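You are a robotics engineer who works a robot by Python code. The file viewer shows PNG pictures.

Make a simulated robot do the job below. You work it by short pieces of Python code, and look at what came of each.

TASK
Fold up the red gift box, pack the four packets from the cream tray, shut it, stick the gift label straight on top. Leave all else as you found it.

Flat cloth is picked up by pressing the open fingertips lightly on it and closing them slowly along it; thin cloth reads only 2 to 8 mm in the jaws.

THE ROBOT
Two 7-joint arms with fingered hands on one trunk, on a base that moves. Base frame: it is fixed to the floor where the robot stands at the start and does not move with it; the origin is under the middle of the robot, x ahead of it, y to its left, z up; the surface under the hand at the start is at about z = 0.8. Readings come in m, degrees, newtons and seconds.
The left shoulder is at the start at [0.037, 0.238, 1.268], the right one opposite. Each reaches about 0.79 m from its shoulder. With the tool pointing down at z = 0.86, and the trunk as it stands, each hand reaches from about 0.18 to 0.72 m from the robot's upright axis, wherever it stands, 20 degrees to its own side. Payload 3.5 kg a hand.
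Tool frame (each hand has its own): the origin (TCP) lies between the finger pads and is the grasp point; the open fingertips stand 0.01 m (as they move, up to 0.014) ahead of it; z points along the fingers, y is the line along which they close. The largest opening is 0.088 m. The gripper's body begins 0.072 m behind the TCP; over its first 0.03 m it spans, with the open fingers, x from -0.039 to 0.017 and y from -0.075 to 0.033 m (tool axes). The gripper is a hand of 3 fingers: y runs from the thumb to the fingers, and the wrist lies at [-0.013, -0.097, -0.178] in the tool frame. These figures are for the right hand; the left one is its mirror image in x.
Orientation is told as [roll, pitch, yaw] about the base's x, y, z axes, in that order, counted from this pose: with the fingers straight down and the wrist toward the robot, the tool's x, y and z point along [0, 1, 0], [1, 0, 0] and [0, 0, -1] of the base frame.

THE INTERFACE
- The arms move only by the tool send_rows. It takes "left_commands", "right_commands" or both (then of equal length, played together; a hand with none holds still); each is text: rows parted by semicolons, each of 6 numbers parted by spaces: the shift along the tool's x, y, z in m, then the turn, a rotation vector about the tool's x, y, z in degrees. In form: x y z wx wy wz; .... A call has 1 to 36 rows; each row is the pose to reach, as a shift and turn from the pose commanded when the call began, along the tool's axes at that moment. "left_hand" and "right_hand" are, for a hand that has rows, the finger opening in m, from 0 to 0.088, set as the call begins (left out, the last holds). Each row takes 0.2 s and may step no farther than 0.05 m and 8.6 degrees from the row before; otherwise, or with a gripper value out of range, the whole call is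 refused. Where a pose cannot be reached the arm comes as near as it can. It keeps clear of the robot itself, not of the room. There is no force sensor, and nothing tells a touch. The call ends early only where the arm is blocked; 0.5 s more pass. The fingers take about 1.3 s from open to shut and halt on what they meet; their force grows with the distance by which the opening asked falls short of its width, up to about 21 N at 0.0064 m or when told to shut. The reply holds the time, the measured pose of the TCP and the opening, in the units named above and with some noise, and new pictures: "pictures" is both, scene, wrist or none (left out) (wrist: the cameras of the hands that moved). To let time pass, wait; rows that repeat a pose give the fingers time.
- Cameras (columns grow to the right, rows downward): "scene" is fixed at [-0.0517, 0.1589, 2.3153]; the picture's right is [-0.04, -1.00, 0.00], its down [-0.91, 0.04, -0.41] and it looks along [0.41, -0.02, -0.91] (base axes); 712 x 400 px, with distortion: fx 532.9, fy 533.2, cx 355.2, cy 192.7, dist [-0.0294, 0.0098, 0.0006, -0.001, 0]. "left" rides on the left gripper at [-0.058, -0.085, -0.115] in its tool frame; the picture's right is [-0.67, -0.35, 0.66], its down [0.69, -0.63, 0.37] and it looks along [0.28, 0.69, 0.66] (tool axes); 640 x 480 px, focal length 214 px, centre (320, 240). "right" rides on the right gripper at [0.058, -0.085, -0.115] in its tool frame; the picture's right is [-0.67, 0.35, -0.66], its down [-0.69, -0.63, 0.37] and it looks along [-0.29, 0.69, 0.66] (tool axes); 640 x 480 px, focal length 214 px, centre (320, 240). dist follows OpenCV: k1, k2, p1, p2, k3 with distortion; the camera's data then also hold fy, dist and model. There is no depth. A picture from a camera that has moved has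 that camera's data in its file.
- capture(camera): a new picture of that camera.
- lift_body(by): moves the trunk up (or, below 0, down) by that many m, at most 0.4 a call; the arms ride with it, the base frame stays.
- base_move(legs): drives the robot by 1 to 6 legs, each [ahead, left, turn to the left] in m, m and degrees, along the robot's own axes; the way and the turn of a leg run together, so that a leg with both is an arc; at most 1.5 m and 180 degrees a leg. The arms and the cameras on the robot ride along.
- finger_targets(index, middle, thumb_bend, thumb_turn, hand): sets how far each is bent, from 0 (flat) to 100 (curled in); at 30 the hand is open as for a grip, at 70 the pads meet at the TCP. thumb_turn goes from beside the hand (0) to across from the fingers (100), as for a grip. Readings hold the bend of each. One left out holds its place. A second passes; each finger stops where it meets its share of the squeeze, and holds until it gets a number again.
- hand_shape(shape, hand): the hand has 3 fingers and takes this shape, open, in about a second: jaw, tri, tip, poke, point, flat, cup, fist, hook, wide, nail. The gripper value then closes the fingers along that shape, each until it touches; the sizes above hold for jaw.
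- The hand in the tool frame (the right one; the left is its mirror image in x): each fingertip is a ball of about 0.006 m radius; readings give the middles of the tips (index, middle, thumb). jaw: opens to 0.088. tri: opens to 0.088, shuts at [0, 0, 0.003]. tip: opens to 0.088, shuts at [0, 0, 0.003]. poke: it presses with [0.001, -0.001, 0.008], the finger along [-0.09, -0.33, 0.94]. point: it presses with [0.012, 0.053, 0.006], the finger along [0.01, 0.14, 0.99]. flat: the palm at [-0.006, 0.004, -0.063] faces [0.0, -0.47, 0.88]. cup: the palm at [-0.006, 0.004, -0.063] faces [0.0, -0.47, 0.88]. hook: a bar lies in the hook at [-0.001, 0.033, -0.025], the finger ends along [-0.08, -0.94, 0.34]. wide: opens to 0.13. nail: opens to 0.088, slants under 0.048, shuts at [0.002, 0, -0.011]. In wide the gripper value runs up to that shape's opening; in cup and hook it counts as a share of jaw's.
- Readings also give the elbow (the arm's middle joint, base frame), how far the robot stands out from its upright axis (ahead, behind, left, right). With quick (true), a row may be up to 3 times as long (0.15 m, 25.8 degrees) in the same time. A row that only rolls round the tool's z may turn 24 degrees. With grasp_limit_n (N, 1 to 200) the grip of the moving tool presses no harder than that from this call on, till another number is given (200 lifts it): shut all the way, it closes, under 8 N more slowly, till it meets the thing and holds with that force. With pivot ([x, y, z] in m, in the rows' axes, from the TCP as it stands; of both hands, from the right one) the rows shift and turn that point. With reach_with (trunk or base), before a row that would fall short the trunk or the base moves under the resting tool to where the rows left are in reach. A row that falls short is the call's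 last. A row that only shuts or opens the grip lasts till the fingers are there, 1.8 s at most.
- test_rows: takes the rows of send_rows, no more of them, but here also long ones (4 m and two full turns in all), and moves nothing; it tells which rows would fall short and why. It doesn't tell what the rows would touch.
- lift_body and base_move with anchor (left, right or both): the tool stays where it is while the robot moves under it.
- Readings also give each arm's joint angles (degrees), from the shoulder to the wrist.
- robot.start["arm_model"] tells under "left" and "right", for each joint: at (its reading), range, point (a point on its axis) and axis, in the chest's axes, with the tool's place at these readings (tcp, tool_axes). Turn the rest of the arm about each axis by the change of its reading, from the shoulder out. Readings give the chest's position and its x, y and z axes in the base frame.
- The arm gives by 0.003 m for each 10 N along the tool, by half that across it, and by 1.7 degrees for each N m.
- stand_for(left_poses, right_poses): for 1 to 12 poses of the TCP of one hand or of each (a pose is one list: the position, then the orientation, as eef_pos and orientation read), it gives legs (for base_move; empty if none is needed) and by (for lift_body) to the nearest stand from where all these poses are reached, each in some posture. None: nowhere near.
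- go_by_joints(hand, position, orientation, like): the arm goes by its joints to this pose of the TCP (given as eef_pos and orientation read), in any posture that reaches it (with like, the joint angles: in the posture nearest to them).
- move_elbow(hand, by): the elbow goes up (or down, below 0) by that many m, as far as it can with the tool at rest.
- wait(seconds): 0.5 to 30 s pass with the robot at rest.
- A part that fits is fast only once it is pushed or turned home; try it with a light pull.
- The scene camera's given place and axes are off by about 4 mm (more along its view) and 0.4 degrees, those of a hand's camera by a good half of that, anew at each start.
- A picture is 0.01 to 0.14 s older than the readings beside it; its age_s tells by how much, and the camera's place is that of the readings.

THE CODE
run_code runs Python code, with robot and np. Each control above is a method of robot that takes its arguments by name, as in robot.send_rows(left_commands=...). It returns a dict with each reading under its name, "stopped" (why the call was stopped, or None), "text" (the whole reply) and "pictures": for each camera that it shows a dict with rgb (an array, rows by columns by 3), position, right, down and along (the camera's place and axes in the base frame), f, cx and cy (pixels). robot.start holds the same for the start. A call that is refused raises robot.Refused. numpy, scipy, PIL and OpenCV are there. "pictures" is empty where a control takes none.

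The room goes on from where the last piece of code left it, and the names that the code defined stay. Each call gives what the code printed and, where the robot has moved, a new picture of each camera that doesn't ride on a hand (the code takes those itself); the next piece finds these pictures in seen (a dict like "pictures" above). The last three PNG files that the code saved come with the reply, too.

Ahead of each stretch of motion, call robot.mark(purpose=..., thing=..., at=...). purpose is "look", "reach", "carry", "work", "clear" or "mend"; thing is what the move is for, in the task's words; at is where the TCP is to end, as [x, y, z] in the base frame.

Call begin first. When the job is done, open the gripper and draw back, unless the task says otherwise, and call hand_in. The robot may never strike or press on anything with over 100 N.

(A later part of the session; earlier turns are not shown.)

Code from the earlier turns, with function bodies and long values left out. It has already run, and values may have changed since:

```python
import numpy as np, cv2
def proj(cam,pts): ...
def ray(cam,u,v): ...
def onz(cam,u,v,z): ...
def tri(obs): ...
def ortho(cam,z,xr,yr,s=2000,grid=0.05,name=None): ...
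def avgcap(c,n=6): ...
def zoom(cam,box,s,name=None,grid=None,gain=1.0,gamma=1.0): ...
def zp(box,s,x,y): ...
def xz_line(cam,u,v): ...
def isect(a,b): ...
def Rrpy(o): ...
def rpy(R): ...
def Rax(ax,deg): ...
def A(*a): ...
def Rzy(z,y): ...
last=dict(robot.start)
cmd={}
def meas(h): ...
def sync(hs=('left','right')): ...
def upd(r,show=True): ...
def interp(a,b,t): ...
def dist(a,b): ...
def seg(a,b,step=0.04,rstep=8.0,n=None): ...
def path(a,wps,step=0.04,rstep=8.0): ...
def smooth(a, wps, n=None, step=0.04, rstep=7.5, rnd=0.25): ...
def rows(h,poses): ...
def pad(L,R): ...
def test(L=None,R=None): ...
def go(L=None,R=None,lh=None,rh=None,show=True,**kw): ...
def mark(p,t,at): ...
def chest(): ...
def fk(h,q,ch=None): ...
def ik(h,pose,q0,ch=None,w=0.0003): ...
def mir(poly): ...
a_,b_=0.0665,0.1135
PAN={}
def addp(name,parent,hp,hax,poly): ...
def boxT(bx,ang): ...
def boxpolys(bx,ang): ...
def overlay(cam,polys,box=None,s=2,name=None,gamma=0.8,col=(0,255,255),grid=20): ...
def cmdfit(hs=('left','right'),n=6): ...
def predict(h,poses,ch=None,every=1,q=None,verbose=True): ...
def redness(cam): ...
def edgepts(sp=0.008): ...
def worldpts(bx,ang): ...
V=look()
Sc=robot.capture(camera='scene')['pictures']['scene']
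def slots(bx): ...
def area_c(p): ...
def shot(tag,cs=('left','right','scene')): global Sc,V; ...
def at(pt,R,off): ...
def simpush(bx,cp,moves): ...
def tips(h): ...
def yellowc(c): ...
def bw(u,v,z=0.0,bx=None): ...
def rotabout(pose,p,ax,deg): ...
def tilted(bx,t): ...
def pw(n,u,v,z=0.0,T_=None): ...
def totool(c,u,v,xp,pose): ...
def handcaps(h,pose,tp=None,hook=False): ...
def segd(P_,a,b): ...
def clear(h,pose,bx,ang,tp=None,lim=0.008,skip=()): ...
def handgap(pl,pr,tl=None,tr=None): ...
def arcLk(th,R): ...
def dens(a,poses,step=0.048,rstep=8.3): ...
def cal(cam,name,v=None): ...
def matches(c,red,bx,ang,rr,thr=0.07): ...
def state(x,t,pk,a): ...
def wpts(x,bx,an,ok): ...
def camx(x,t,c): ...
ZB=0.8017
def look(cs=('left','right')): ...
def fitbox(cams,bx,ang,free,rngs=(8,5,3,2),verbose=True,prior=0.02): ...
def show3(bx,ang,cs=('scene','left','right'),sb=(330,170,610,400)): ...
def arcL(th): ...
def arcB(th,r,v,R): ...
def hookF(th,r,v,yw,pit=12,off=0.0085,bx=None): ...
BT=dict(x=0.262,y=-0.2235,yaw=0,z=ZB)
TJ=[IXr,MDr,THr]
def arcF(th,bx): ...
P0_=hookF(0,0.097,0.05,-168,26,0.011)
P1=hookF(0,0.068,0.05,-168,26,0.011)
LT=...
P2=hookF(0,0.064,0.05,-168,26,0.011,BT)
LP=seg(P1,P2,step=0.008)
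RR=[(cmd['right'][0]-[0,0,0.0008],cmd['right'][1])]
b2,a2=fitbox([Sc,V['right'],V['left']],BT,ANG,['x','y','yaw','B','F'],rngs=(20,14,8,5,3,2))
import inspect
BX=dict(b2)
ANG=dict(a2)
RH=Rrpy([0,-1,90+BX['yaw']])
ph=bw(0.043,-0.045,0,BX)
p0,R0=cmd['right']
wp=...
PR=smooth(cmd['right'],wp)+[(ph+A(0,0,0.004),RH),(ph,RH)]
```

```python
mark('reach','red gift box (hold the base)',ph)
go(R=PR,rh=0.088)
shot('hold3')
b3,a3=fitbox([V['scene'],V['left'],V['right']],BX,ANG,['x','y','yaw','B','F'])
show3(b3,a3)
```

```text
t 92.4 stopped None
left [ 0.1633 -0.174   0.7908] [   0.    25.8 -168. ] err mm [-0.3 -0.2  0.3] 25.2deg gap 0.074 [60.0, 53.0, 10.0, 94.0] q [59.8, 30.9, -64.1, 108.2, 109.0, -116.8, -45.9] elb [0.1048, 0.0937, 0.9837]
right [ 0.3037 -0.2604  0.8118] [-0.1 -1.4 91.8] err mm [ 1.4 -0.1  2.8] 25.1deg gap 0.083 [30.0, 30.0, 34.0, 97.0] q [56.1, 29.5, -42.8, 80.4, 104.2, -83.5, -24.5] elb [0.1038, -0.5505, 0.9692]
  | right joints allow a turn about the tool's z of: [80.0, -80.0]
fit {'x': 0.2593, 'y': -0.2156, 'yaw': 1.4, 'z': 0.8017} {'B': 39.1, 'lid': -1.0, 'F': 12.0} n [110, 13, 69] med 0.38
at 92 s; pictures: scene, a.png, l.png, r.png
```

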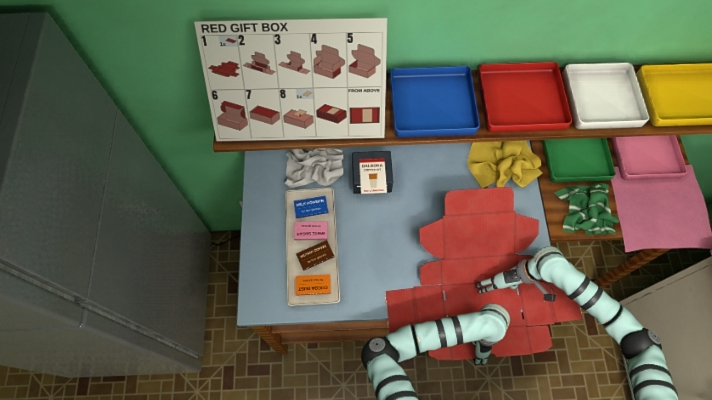

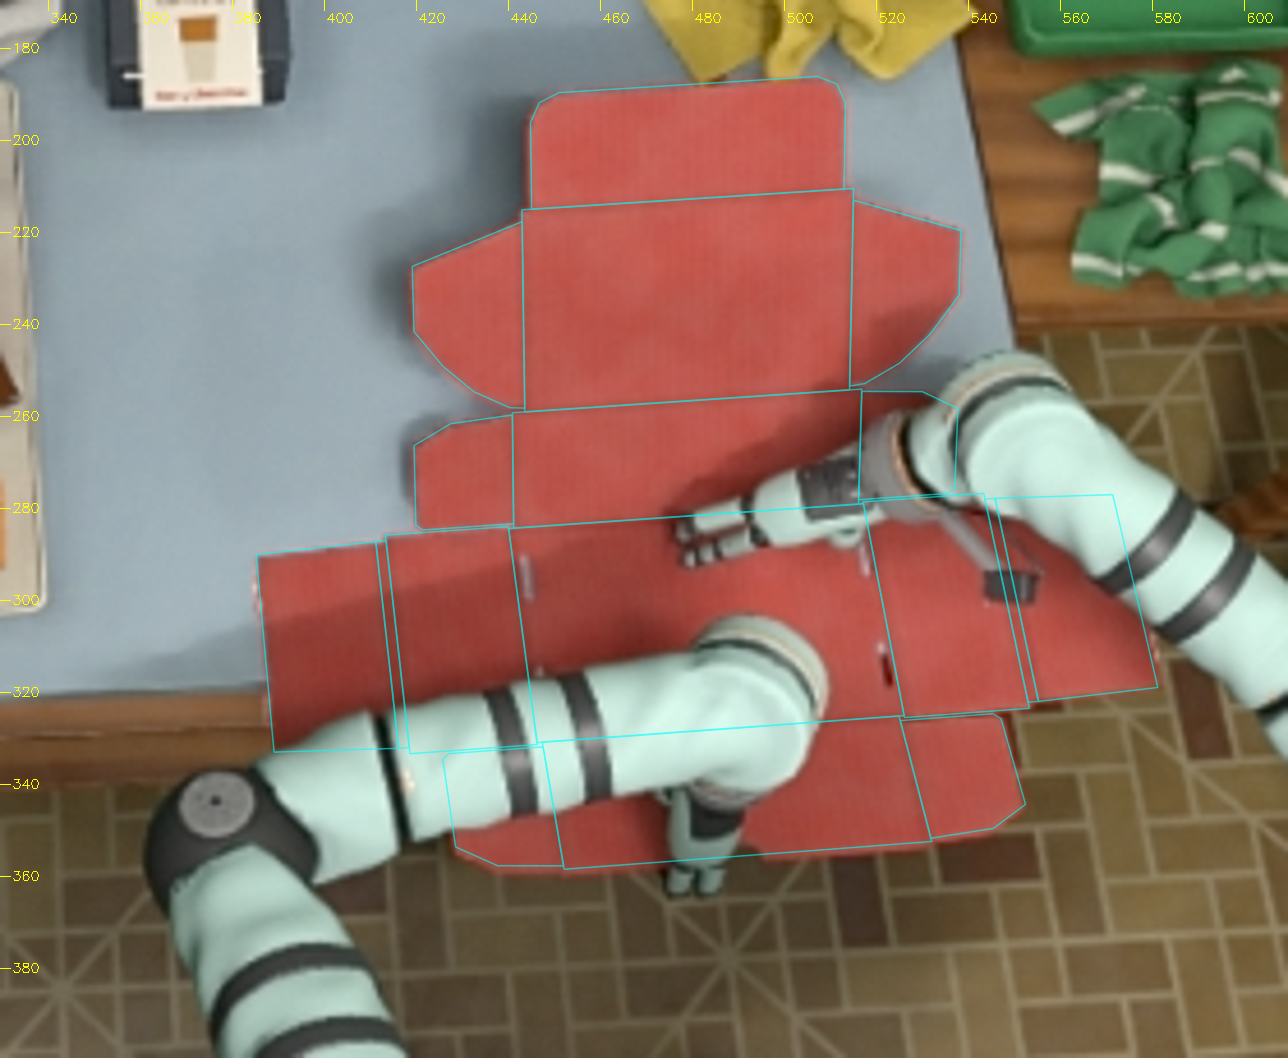

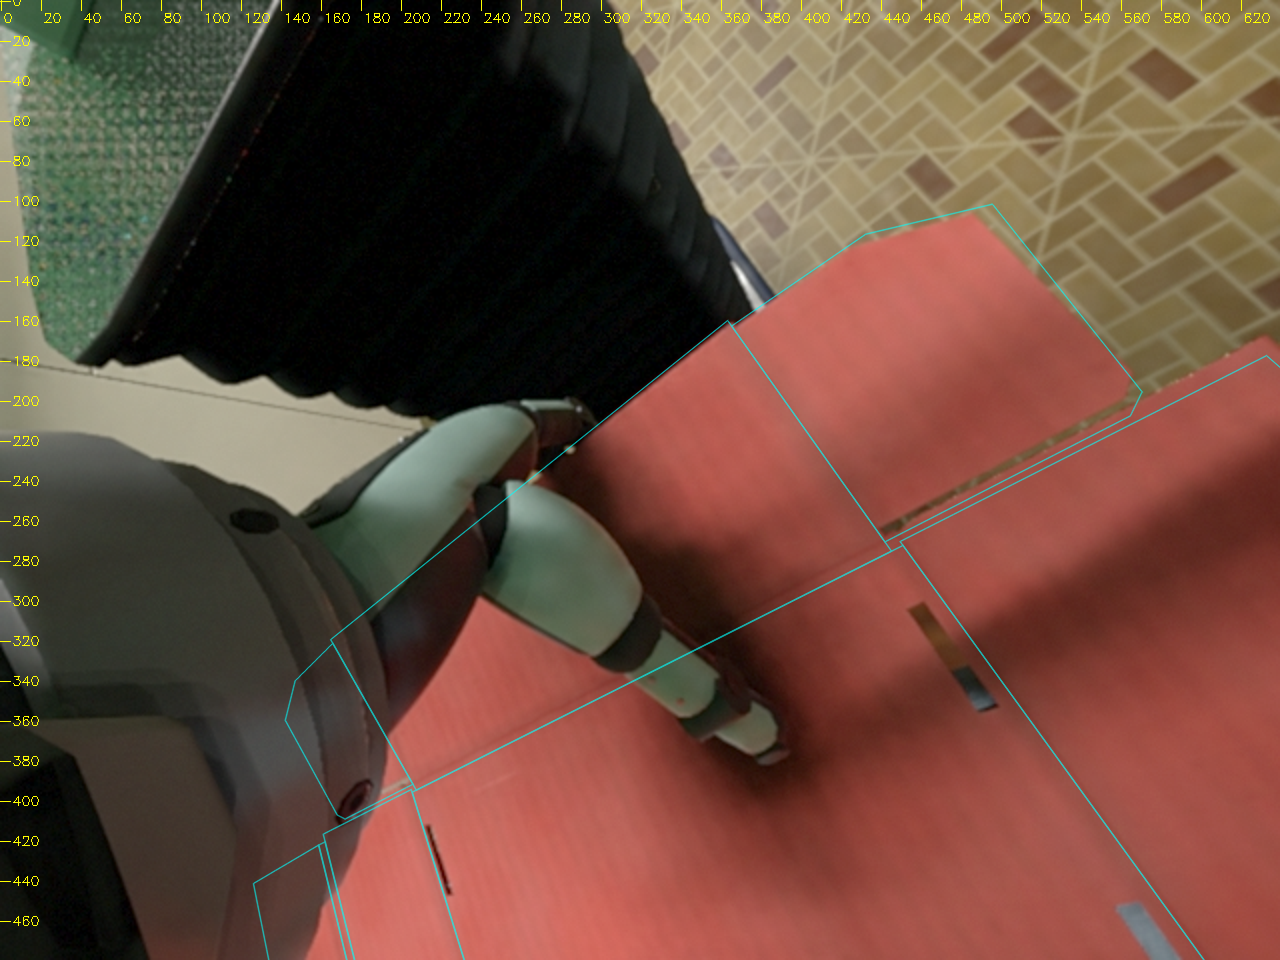

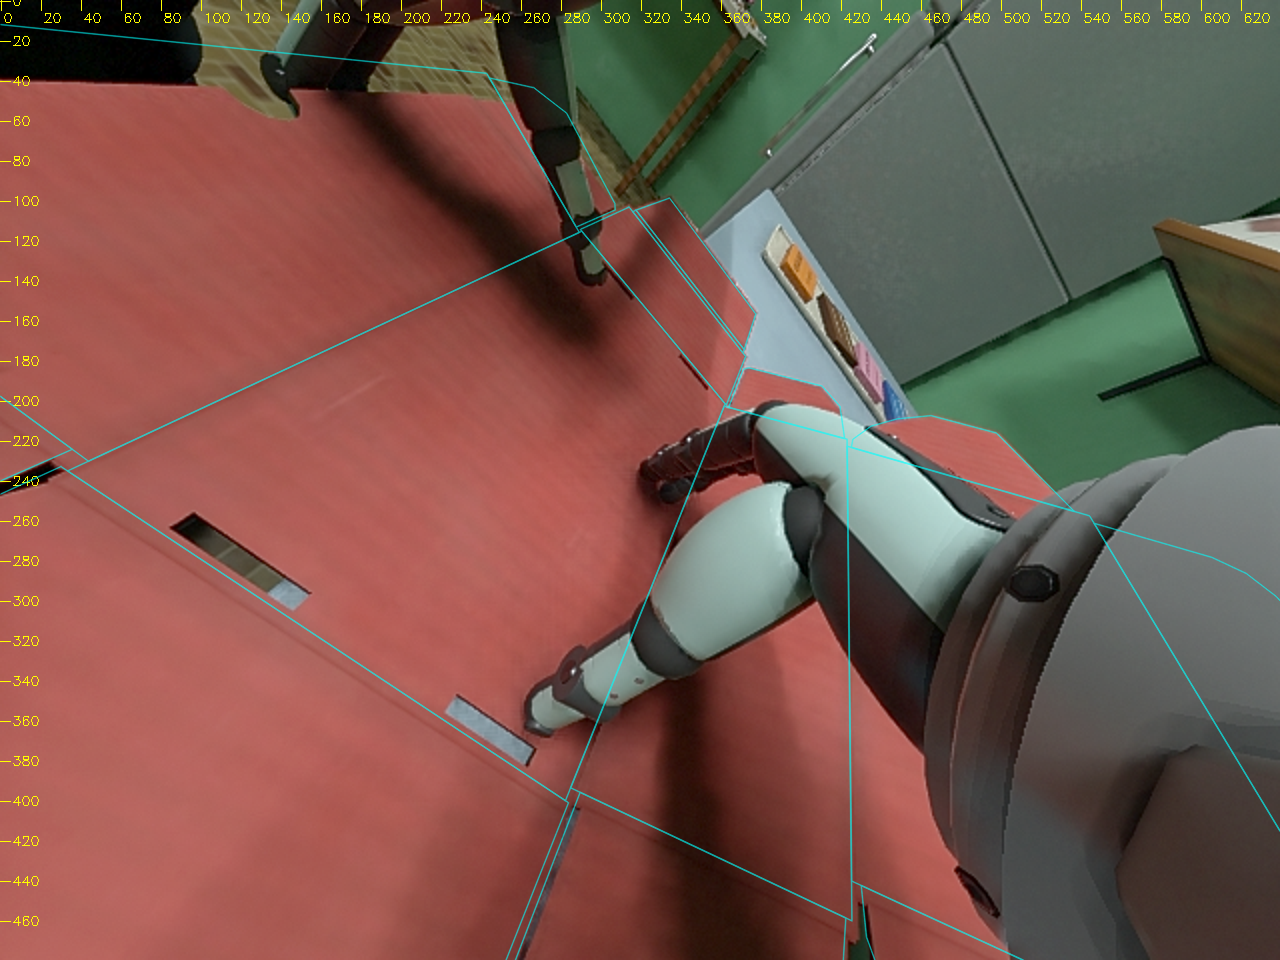

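```python
BX=dict(b3);BX['x']=0.2587;BX['y']=-0.216;BX['yaw']=1.5
def arcF2(th,bx):
    return hookF(th,np.interp(th,[0,10,50,120,172],[0.066,0.064,0.063,0.062,0.056]),np.interp(th,[0,60],[0.046,0.05]),np.interp(th,[0,60,120,172],[-168,-160,-125,-105]),np.interp(th,[0,40,100,172],[26,20,12,12]),np.interp(th,[0,10,60,90,140,172],[0.011,0.0085,0.009,0.0135,0.0135,0.0135]),bx)
PL=dens(cmd['left'],[arcF2(t,BX) for t in (12,22,33,45,56,66,75)])
for p in PL: print(p[0].round(3),np.round(rpy(p[1])))
print(cmd['left'][0])
mark('work','red gift box (fold the front wall up)',arcF2(170,BX)[0])
go(L=PL)
shot('F75')
b4,a4=fitbox([V['scene'],V['left'],V['right']],BX,dict(ANG,F=72),['x','y','yaw','B','F'])
show3(b4,a4)
```

```text
[ 0.162 -0.175  0.796] [ -16.   28. -167.]
[ 0.16  -0.176  0.802] [  -8.   26. -166.]
[ 0.158 -0.177  0.808] [   0.   24. -165.]
[ 0.161 -0.176  0.818] [   0.   23. -164.]
[ 0.165 -0.174  0.828] [   0.   21. -162.]
[ 0.172 -0.172  0.839] [   0.   19. -160.]
[ 0.18  -0.171  0.847] [  -0.   18. -159.]
[ 0.188 -0.168  0.852] [   0.   17. -155.]
[ 0.196 -0.165  0.856] [   0.   15. -150.]
[ 0.1636 -0.1738  0.7905]
t 94.7 stopped None
left [ 0.1899 -0.1637  0.8594] [  25.1   12.2 -151.9] err mm [-5.7  1.1  3.7] 25.9deg gap 0.0762 [57.0, 49.0, 10.0, 95.0] q [49.3, 40.7, -41.9, 112.7, 116.7, -101.9, -64.2] elb [0.0674, 0.1598, 0.9721]
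right [ 0.3047 -0.2591  0.8181] [-0.4 -0.9 91.4] err mm [2.4 1.2 9.1] 24.7deg gap 0.0784 [30.0, 29.0, 38.0, 98.0] q [56.8, 29.5, -42.7, 80.1, 104.2, -83.7, -23.9] elb [0.1058, -0.5502, 0.976]
  | left joints allow a turn about the tool's z of: [230.0, -140.0]
fit {'x': 0.2624, 'y': -0.2143, 'yaw': -0.2, 'z': 0.8017} {'B': 20.6, 'lid': -1.0, 'F': 72.7} n [112, 5, 10] med 0.25
at 95 s; pictures: scene, a.png, l.png, r.png
```

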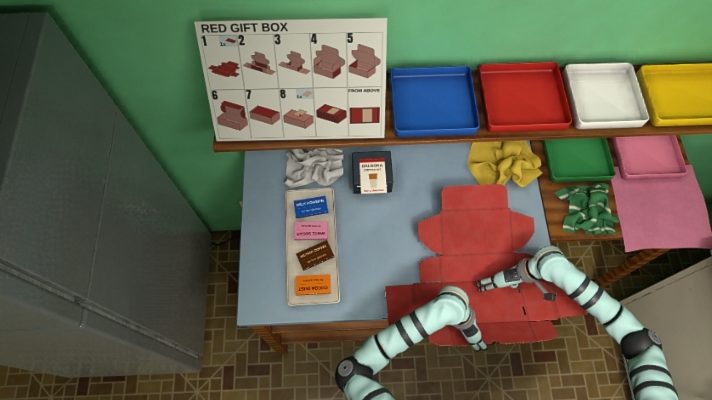

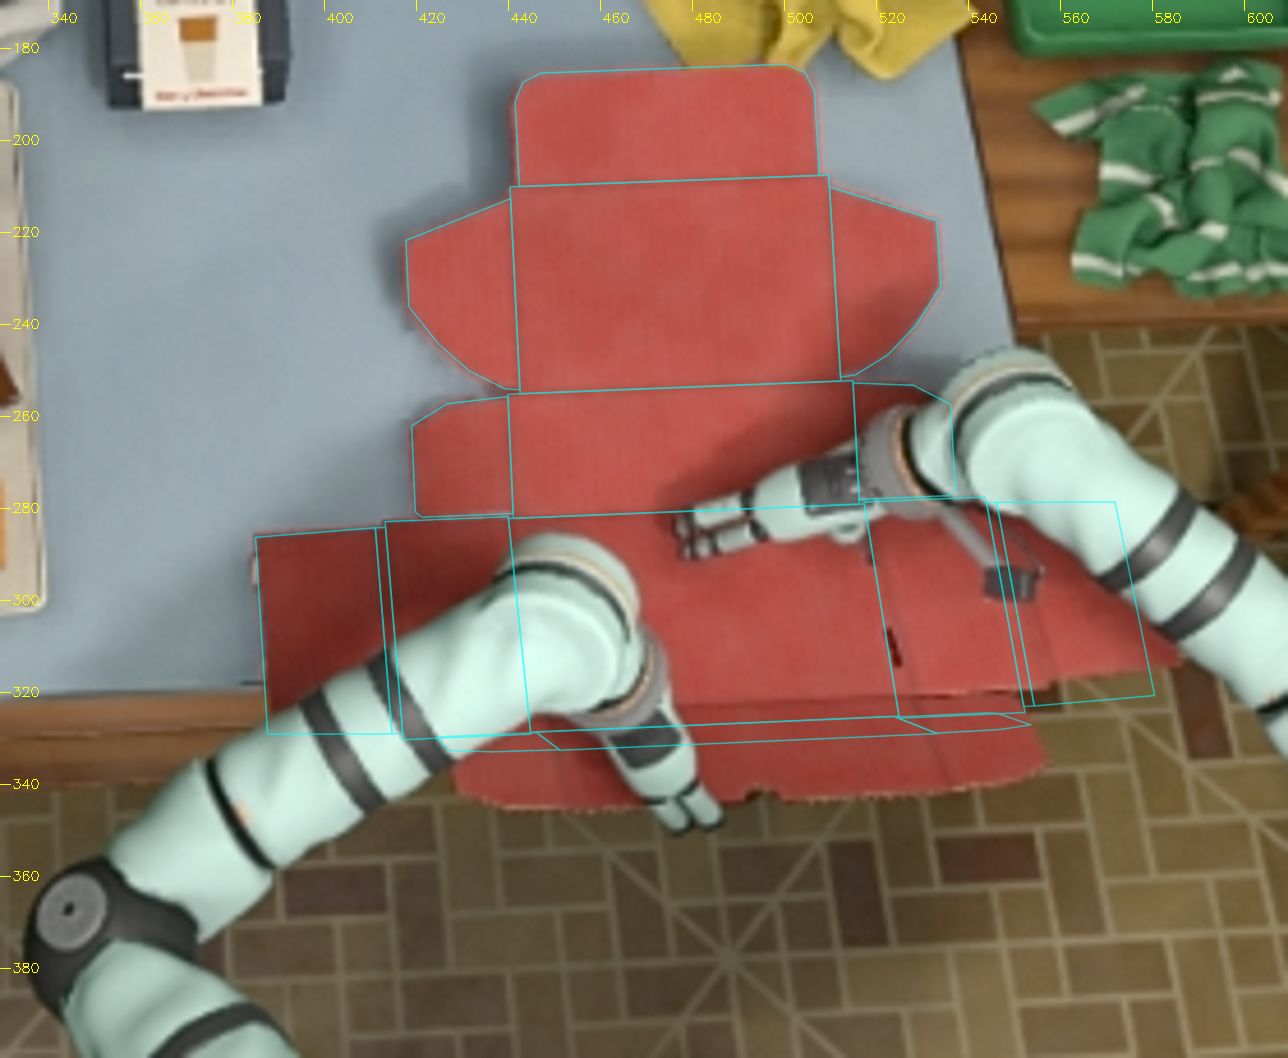

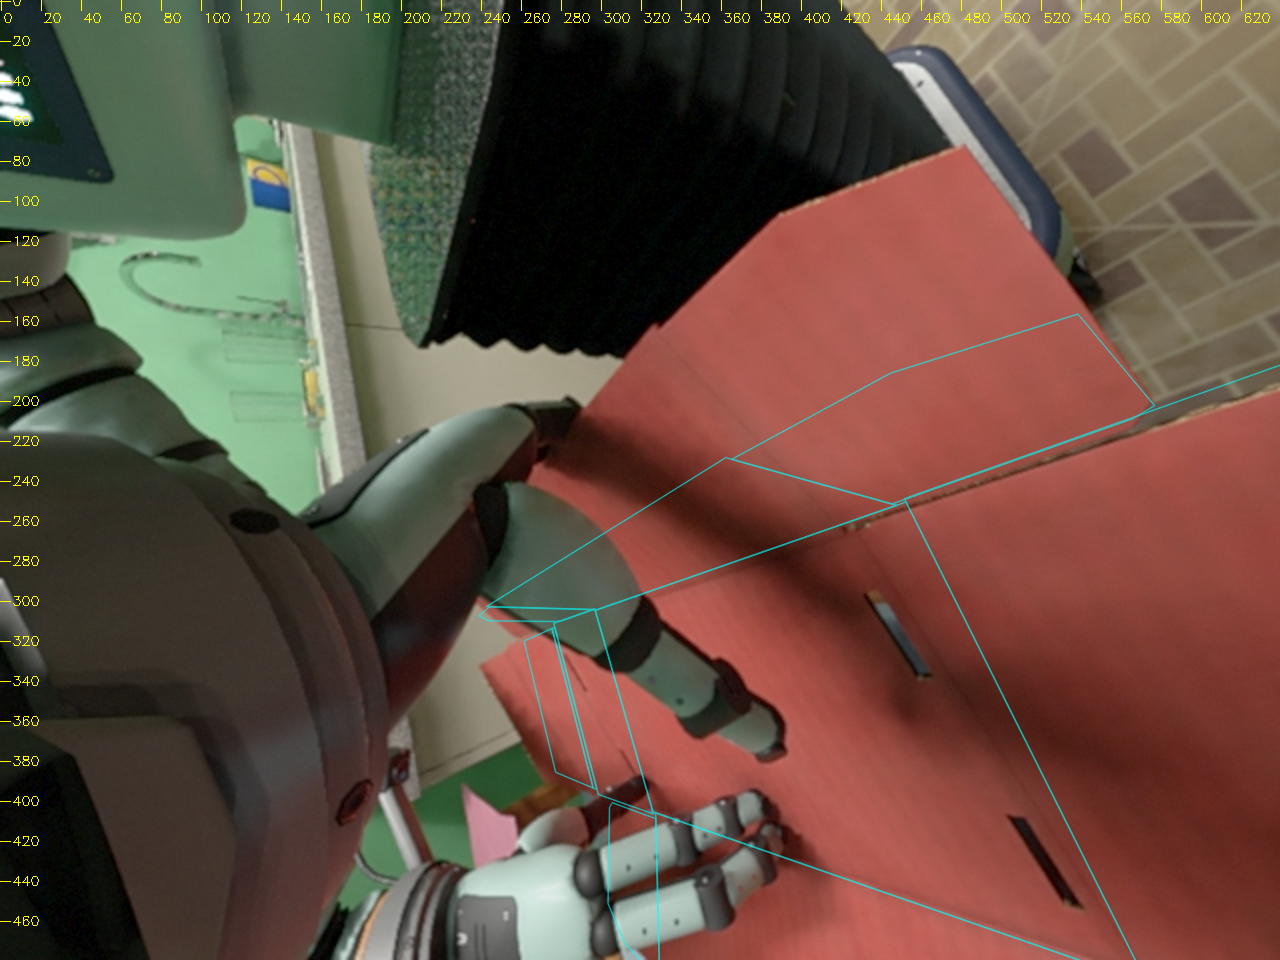

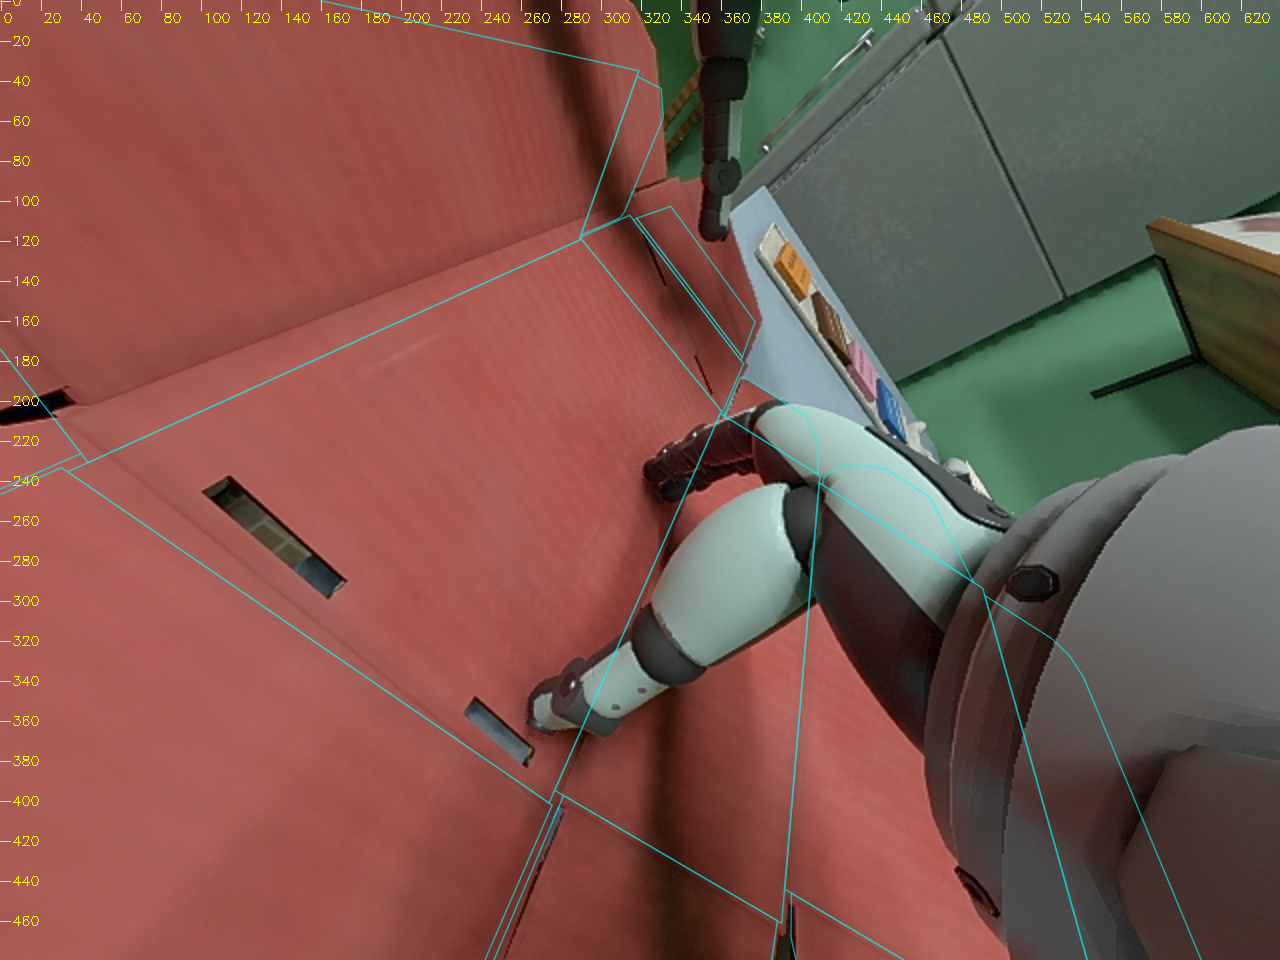

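```python
R0=np.array([[0,1,0],[1,0,0],[0,0,-1.]]).T
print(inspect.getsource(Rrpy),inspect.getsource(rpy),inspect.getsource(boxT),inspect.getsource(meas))
print(rpy(cmd['left'][1]),last['left_orientation'],rpy(cmd['right'][1]),last['right_orientation'])
import types
PROT=set()
def names(co):
    s=set(co.co_names)
    for c in co.co_consts:
        if isinstance(c,types.CodeType): s|=names(c)
    return s
for k,fn in list(globals().items()):
    if isinstance(fn,types.FunctionType) and fn.__globals__ is globals(): PROT|={n for n in names(fn.__code__) if n in globals() and not callable(globals()[n]) and not isinstance(globals()[n],types.ModuleType)}
print(sorted(PROT))
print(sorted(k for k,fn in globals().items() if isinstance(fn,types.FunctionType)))
```

```text
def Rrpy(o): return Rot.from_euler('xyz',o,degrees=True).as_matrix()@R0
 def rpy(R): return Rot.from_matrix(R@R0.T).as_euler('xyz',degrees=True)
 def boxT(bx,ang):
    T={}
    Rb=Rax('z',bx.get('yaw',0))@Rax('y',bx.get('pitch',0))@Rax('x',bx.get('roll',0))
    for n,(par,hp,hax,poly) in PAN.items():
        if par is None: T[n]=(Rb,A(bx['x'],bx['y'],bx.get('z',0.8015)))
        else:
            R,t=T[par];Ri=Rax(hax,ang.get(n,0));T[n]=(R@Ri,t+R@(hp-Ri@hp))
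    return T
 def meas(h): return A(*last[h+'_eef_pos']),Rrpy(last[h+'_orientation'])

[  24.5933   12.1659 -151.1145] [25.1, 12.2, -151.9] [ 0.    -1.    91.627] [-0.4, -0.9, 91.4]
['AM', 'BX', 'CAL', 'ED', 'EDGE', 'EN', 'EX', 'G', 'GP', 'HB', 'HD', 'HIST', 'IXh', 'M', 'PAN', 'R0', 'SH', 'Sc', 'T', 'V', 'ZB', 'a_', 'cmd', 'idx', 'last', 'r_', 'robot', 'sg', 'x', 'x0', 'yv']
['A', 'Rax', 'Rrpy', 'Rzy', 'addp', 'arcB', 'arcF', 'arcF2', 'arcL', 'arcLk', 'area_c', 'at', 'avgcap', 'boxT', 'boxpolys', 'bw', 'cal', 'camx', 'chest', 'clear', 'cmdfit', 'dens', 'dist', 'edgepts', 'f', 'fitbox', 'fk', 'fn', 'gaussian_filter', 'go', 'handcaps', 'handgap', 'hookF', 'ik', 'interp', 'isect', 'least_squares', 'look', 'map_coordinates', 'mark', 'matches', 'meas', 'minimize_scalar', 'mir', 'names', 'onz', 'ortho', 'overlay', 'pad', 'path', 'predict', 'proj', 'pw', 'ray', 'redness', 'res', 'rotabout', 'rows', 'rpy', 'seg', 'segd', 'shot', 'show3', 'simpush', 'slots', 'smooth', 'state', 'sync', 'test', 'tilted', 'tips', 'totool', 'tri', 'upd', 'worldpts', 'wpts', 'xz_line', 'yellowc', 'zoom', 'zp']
at 95 s; pictures: none, as the robot has not moved
```

```python
def tilt(bx,pitch):
    b=dict(bx);b['pitch']=pitch;t=np.radians(pitch)
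    b['x']=bx['x']+a_*(1-np.cos(t));b['z']=ZB+a_*np.sin(t);return b
b4,a4=fitbox([V['scene'],V['left'],V['right']],tilt(dict(BX,yaw=0,x=0.261),16),dict(ANG,F=35,B=37),['x','y','z','yaw','pitch','roll','B','F'],rngs=(14,8,5,3,2))
show3(b4,a4)
print(tips('left'),tips('right'))
```

```text
fit {'x': 0.2661, 'y': -0.2138, 'yaw': -0.4, 'z': 0.8265, 'pitch': 19.4, 'roll': -0.4} {'B': 38.6, 'lid': -1.0, 'F': 10.0} n [119, 37, 38] med 0.40
[[ 0.1567 -0.168   0.8627]
 [ 0.1589 -0.1833  0.8624]
 [ 0.2401 -0.1317  0.8733]] [[ 0.3    -0.2099  0.8172]
 [ 0.3137 -0.2077  0.816 ]
 [ 0.3065 -0.3093  0.8176]]
at 95 s; pictures: a.png, l.png, r.png
```

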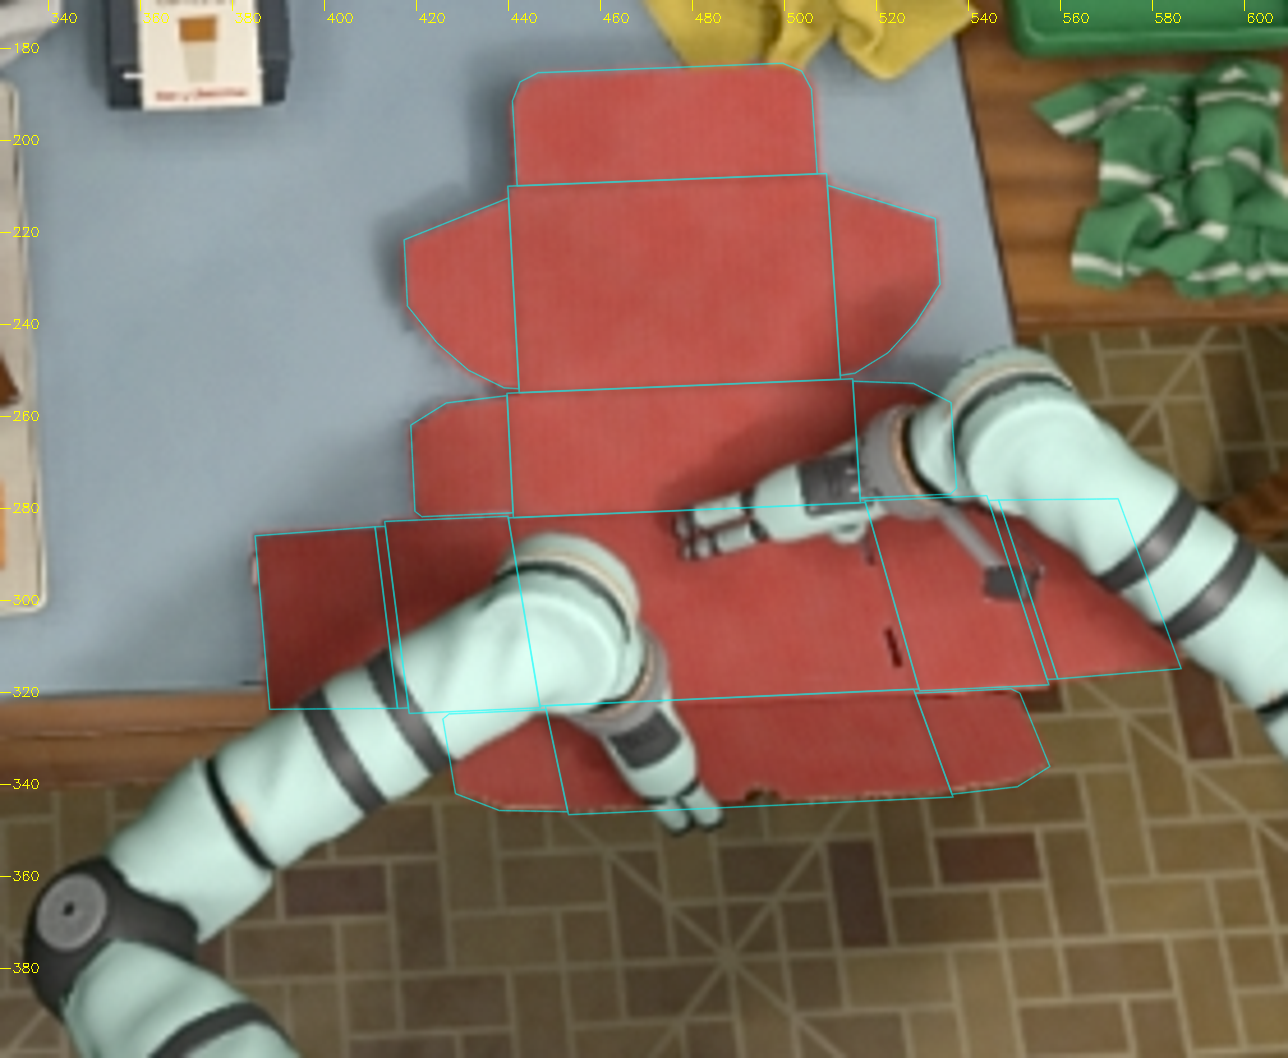

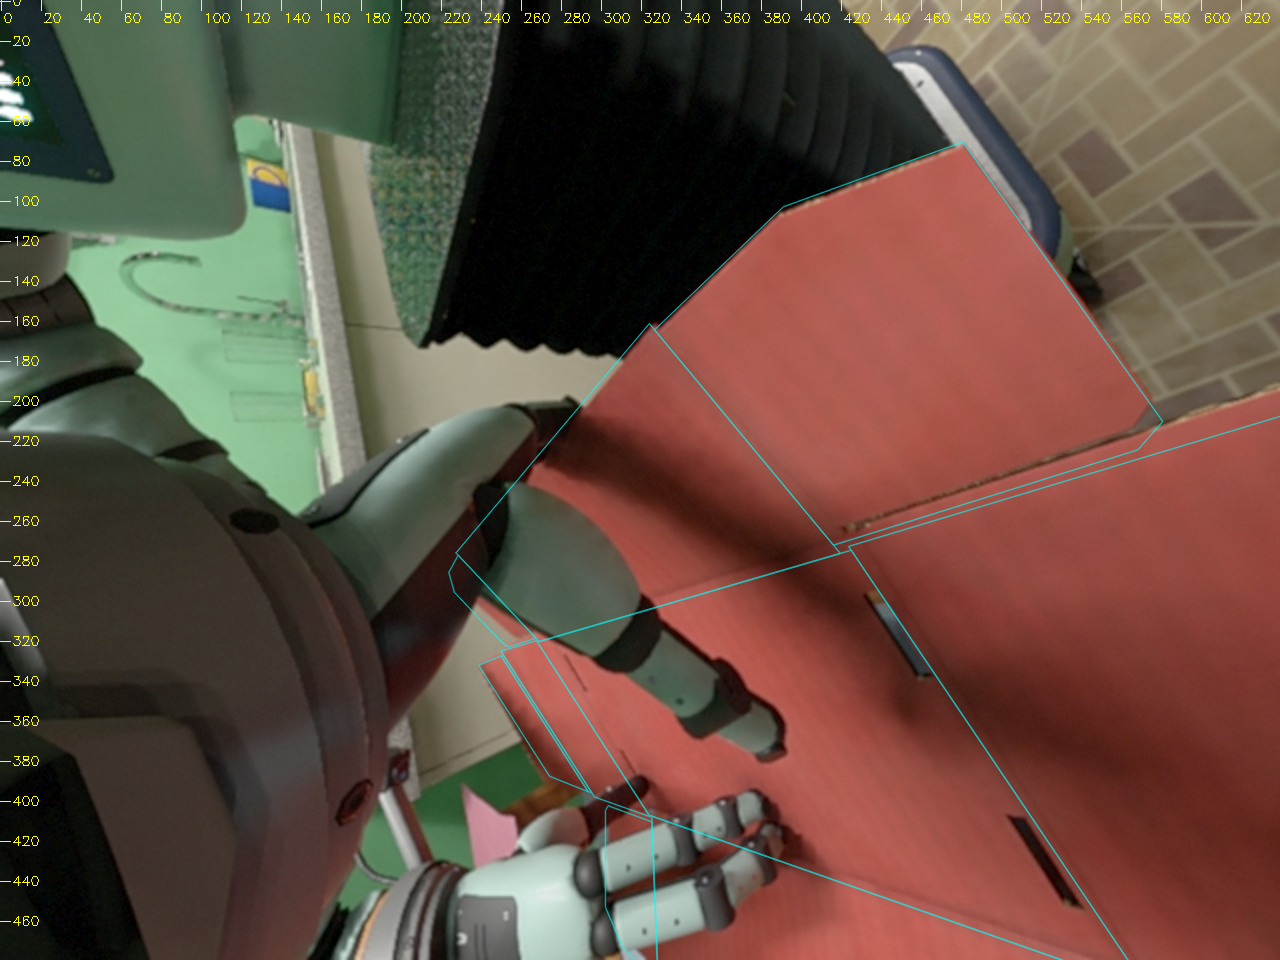

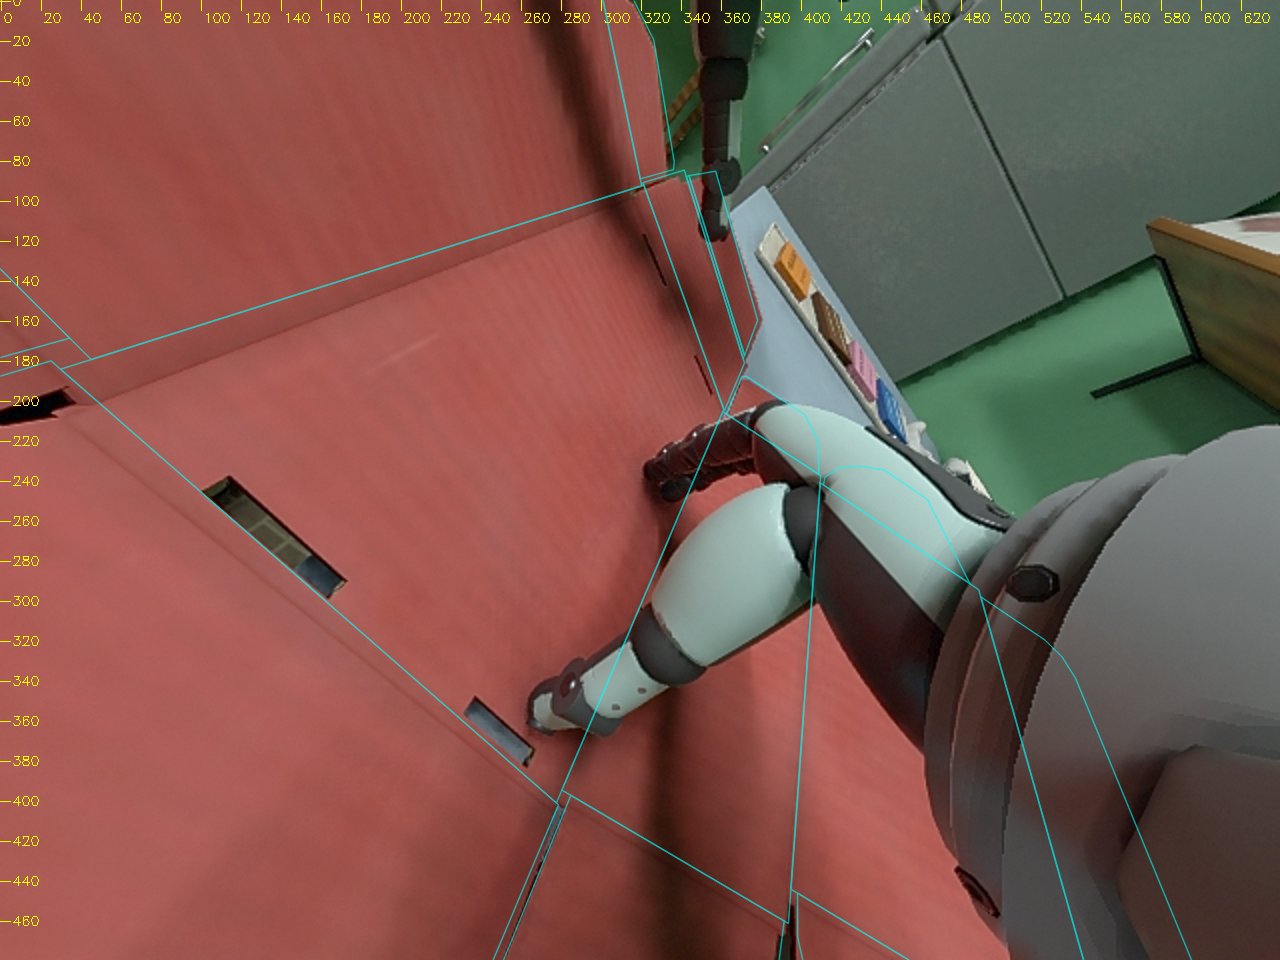

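```python
for pt,ff in((12,25),(14,21)):
    b4,a4=fitbox([V['scene'],V['left'],V['right']],tilt(dict(BX,yaw=-0.3,x=0.2625,y=-0.214),pt),dict(ANG,F=ff,B=pt+20),['x','y','z','yaw','pitch','roll','B','F','SL','SR'],rngs=(8,5,3,2))
show3(b4,a4)
```

```text
fit {'x': 0.2649, 'y': -0.2134, 'yaw': -0.3, 'z': 0.818, 'pitch': 15.4, 'roll': -0.3} {'B': 37.6, 'lid': -1.0, 'F': 23.5, 'SL': 2.9, 'SR': 3.8} n [120, 30, 32] med 0.26
fit {'x': 0.2651, 'y': -0.2133, 'yaw': -0.3, 'z': 0.8187, 'pitch': 16.0, 'roll': -0.2} {'B': 37.9, 'lid': -1.0, 'F': 23.5, 'SL': 2.4, 'SR': 3.9} n [119, 31, 38] med 0.21
at 95 s; pictures: a.png, l.png, r.png
```

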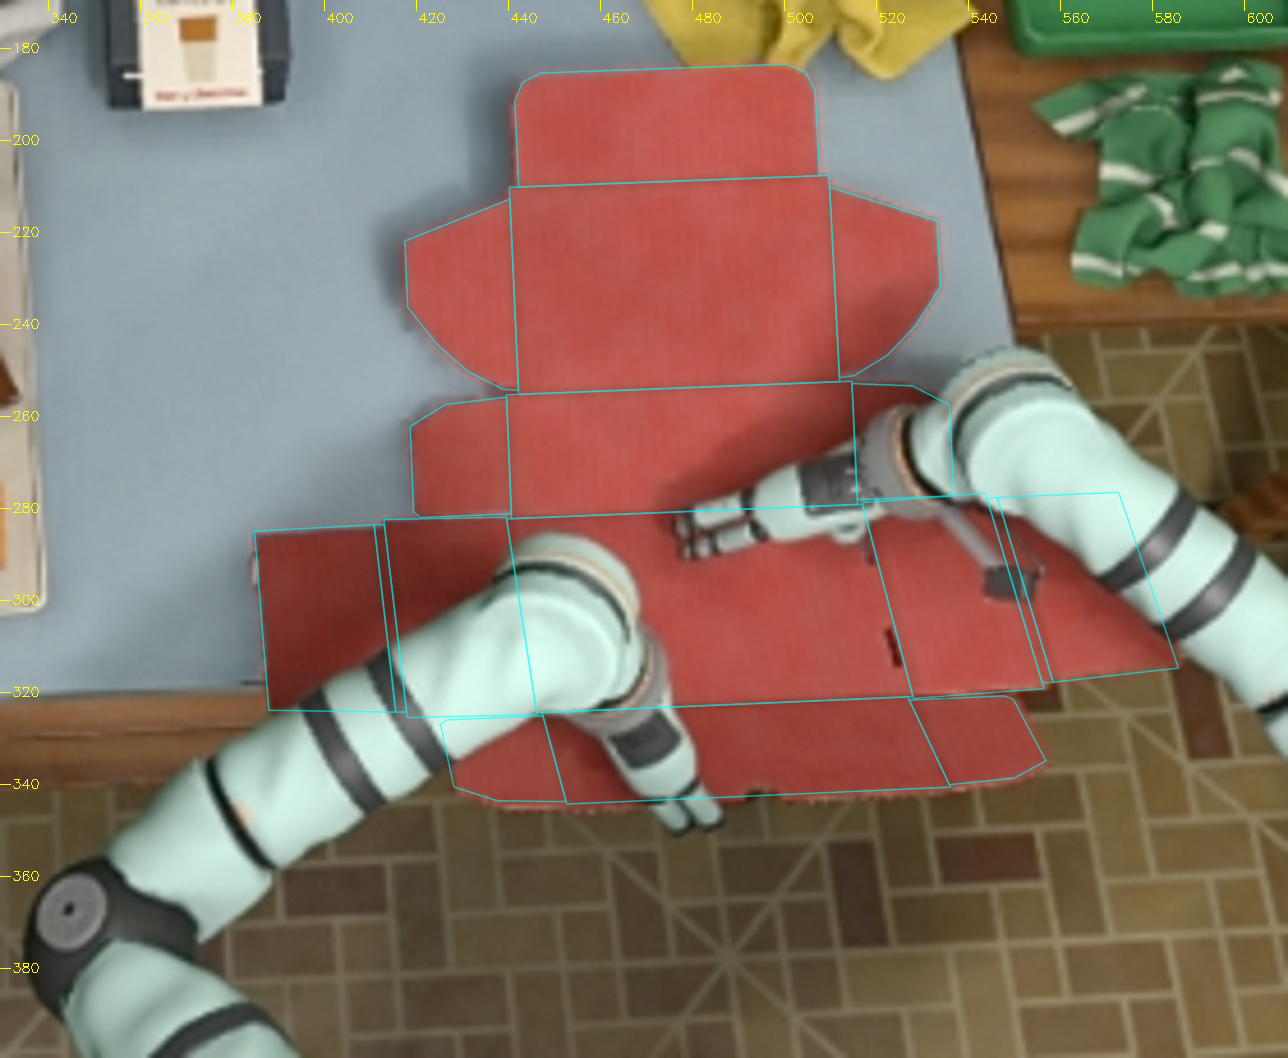

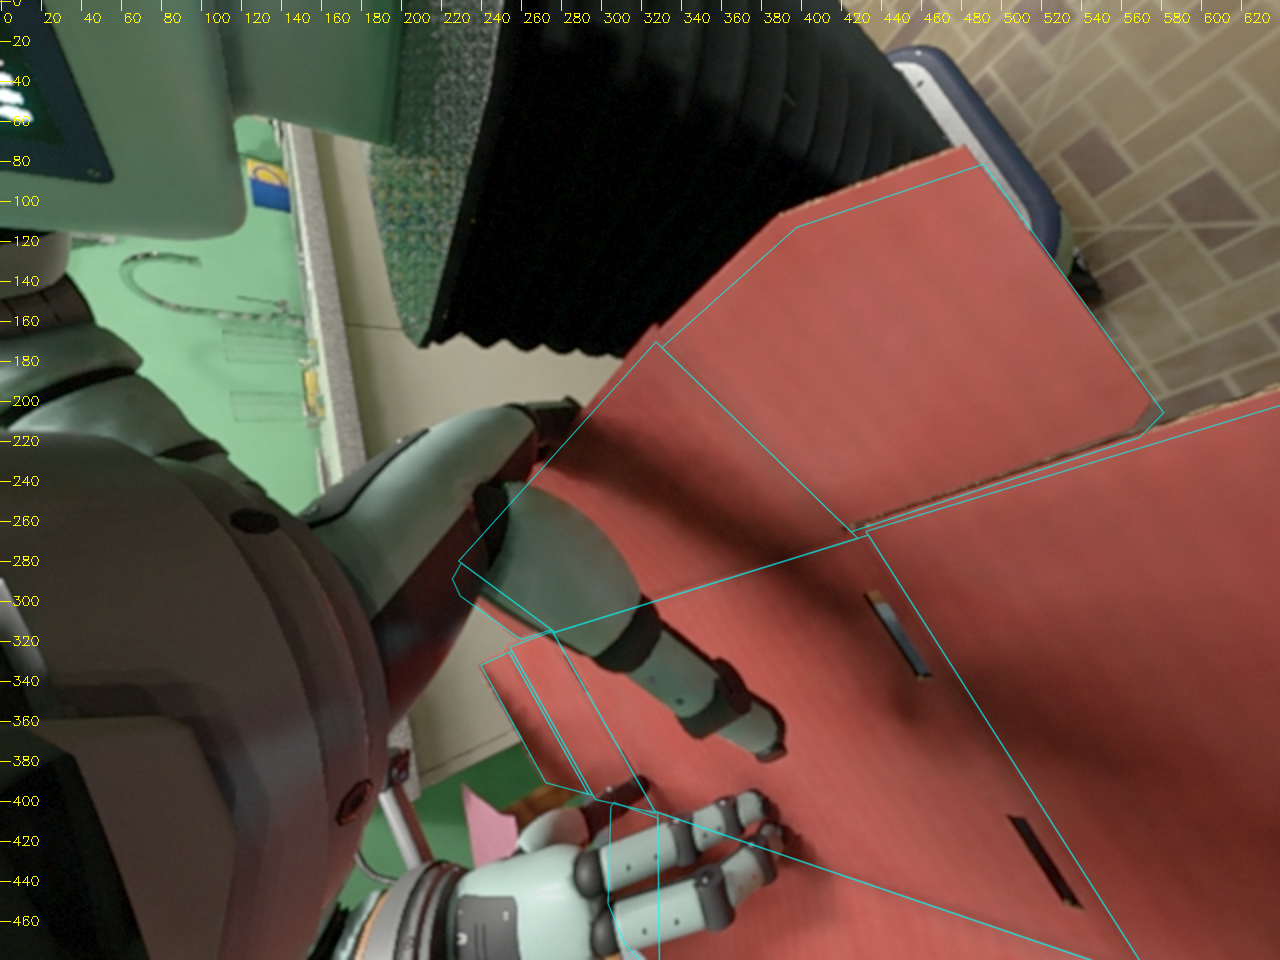

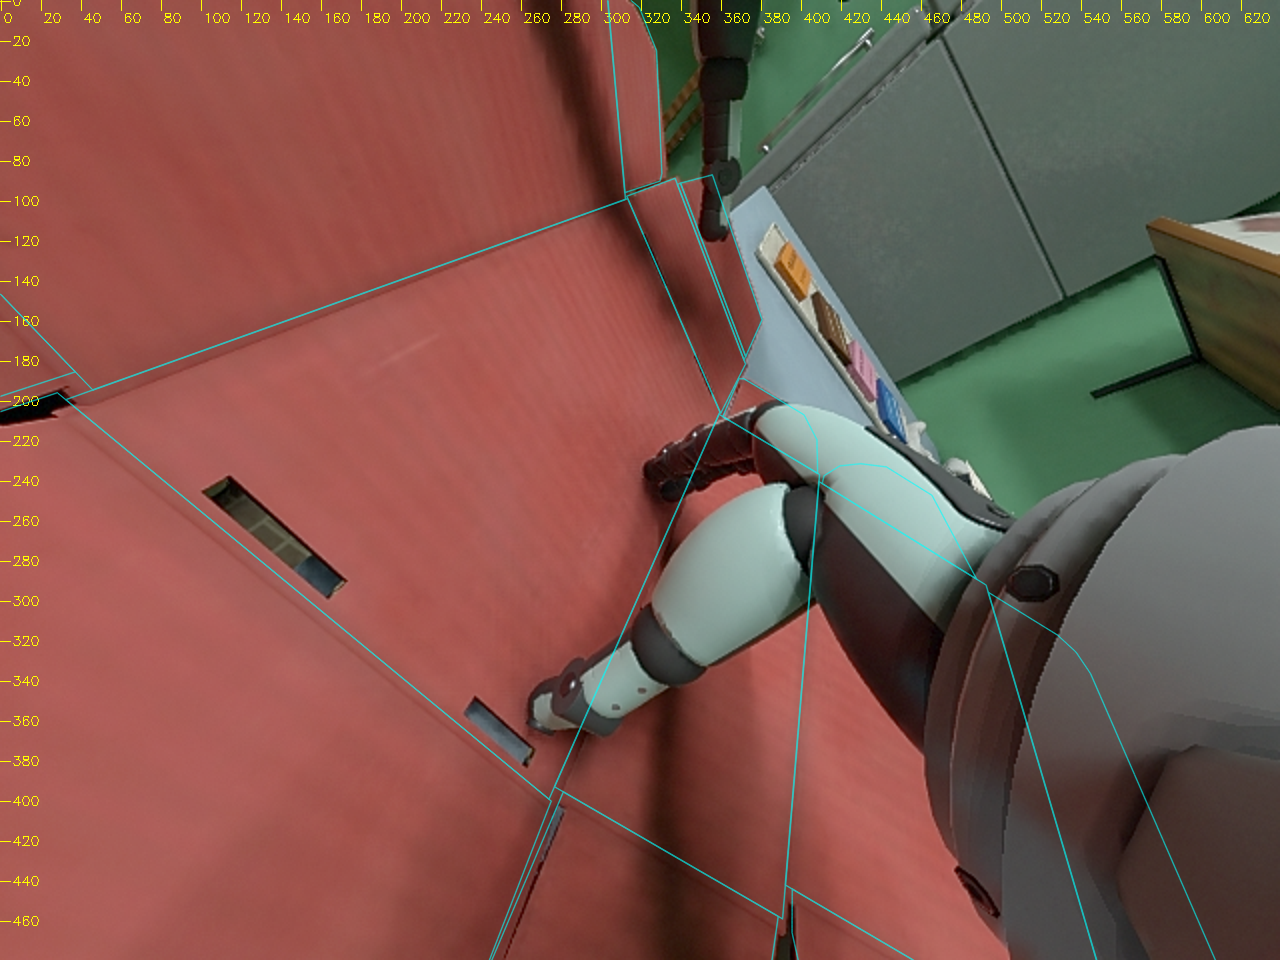

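```python
BX=dict(x=0.2615,y=-0.214,yaw=0.0,z=ZB)
RH=Rrpy([0,-2,90.5]);ph=A(0.2885,-0.2595,0.8065)
PL=dens(cmd['left'],[arcF2(t,BX) for t in (76,86,95,103,110)])
PR=[interp(cmd['right'],(ph,RH),t) for t in (0.35,0.7,1)]
for p in PL: print(p[0].round(3),np.round(rpy(p[1])),np.round(handgap(p,(ph,RH))[0],3))
print(test(L=PL,R=PR)[:200])
go(L=PL,R=PR)
shot('F110')
b4,a4=fitbox([V['scene'],V['left'],V['right']],BX,dict(B=38,lid=-1,F=105),['x','y','z','pitch','yaw','B','F'],rngs=(10,8,5,3,2))
show3(b4,a4)
```

```text
[ 0.197 -0.162  0.855] [  16.   13. -151.] 0.077
[ 0.198 -0.158  0.854] [   8.   14. -151.] 0.079
[ 0.199 -0.155  0.854] [   0.   15. -151.] 0.082
[ 0.207 -0.152  0.856] [   0.   14. -145.] 0.088
[ 0.215 -0.15   0.858] [   0.   13. -140.] 0.08
[ 0.222 -0.147  0.858] [  -0.   12. -135.] 0.071
[ 0.229 -0.146  0.857] [   0.   12. -131.] 0.063
every row is in reach
left fingertips at the last pose, as now bent (base frame): [[0.203, -0.164, 0.865], [0.211, -0.178, 0.857], [0.264, -0.098, 0.873]]
right fingertips at the last pose, as now ben
t 99.3 stopped None
left [ 0.228  -0.1459  0.8584] [  -0.2   12.1 -131.4] err mm [-0.7 -0.3  1.4] 0.6deg gap 0.075 [59.0, 50.0, 10.0, 95.0] q [65.9, 40.1, -54.7, 97.0, 125.3, -105.7, -33.6] elb [0.1197, 0.1289, 1.03]
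right [ 0.2906 -0.2592  0.811 ] [-0.3 -1.8 90.7] err mm [2.1 0.3 4.5] 0.4deg gap 0.0753 [40.0, 30.0, 38.0, 96.0] q [54.2, 30.8, -42.8, 85.0, 102.4, -82.0, -21.8] elb [0.0946, -0.563, 0.9622]
  | left joints allow a turn about the tool's z of: [200.0, -180.0] / right joints allow a turn about the tool's z of: [130.0, -150.0]
fit {'x': 0.2629, 'y': -0.2049, 'yaw': 0.7, 'z': 0.8068, 'pitch': 9.7} {'B': 41.7, 'lid': -1.0, 'F': 97.4} n [13, 6, 17] med 0.33
at 100 s; pictures: scene, a.png, l.png, r.png
```

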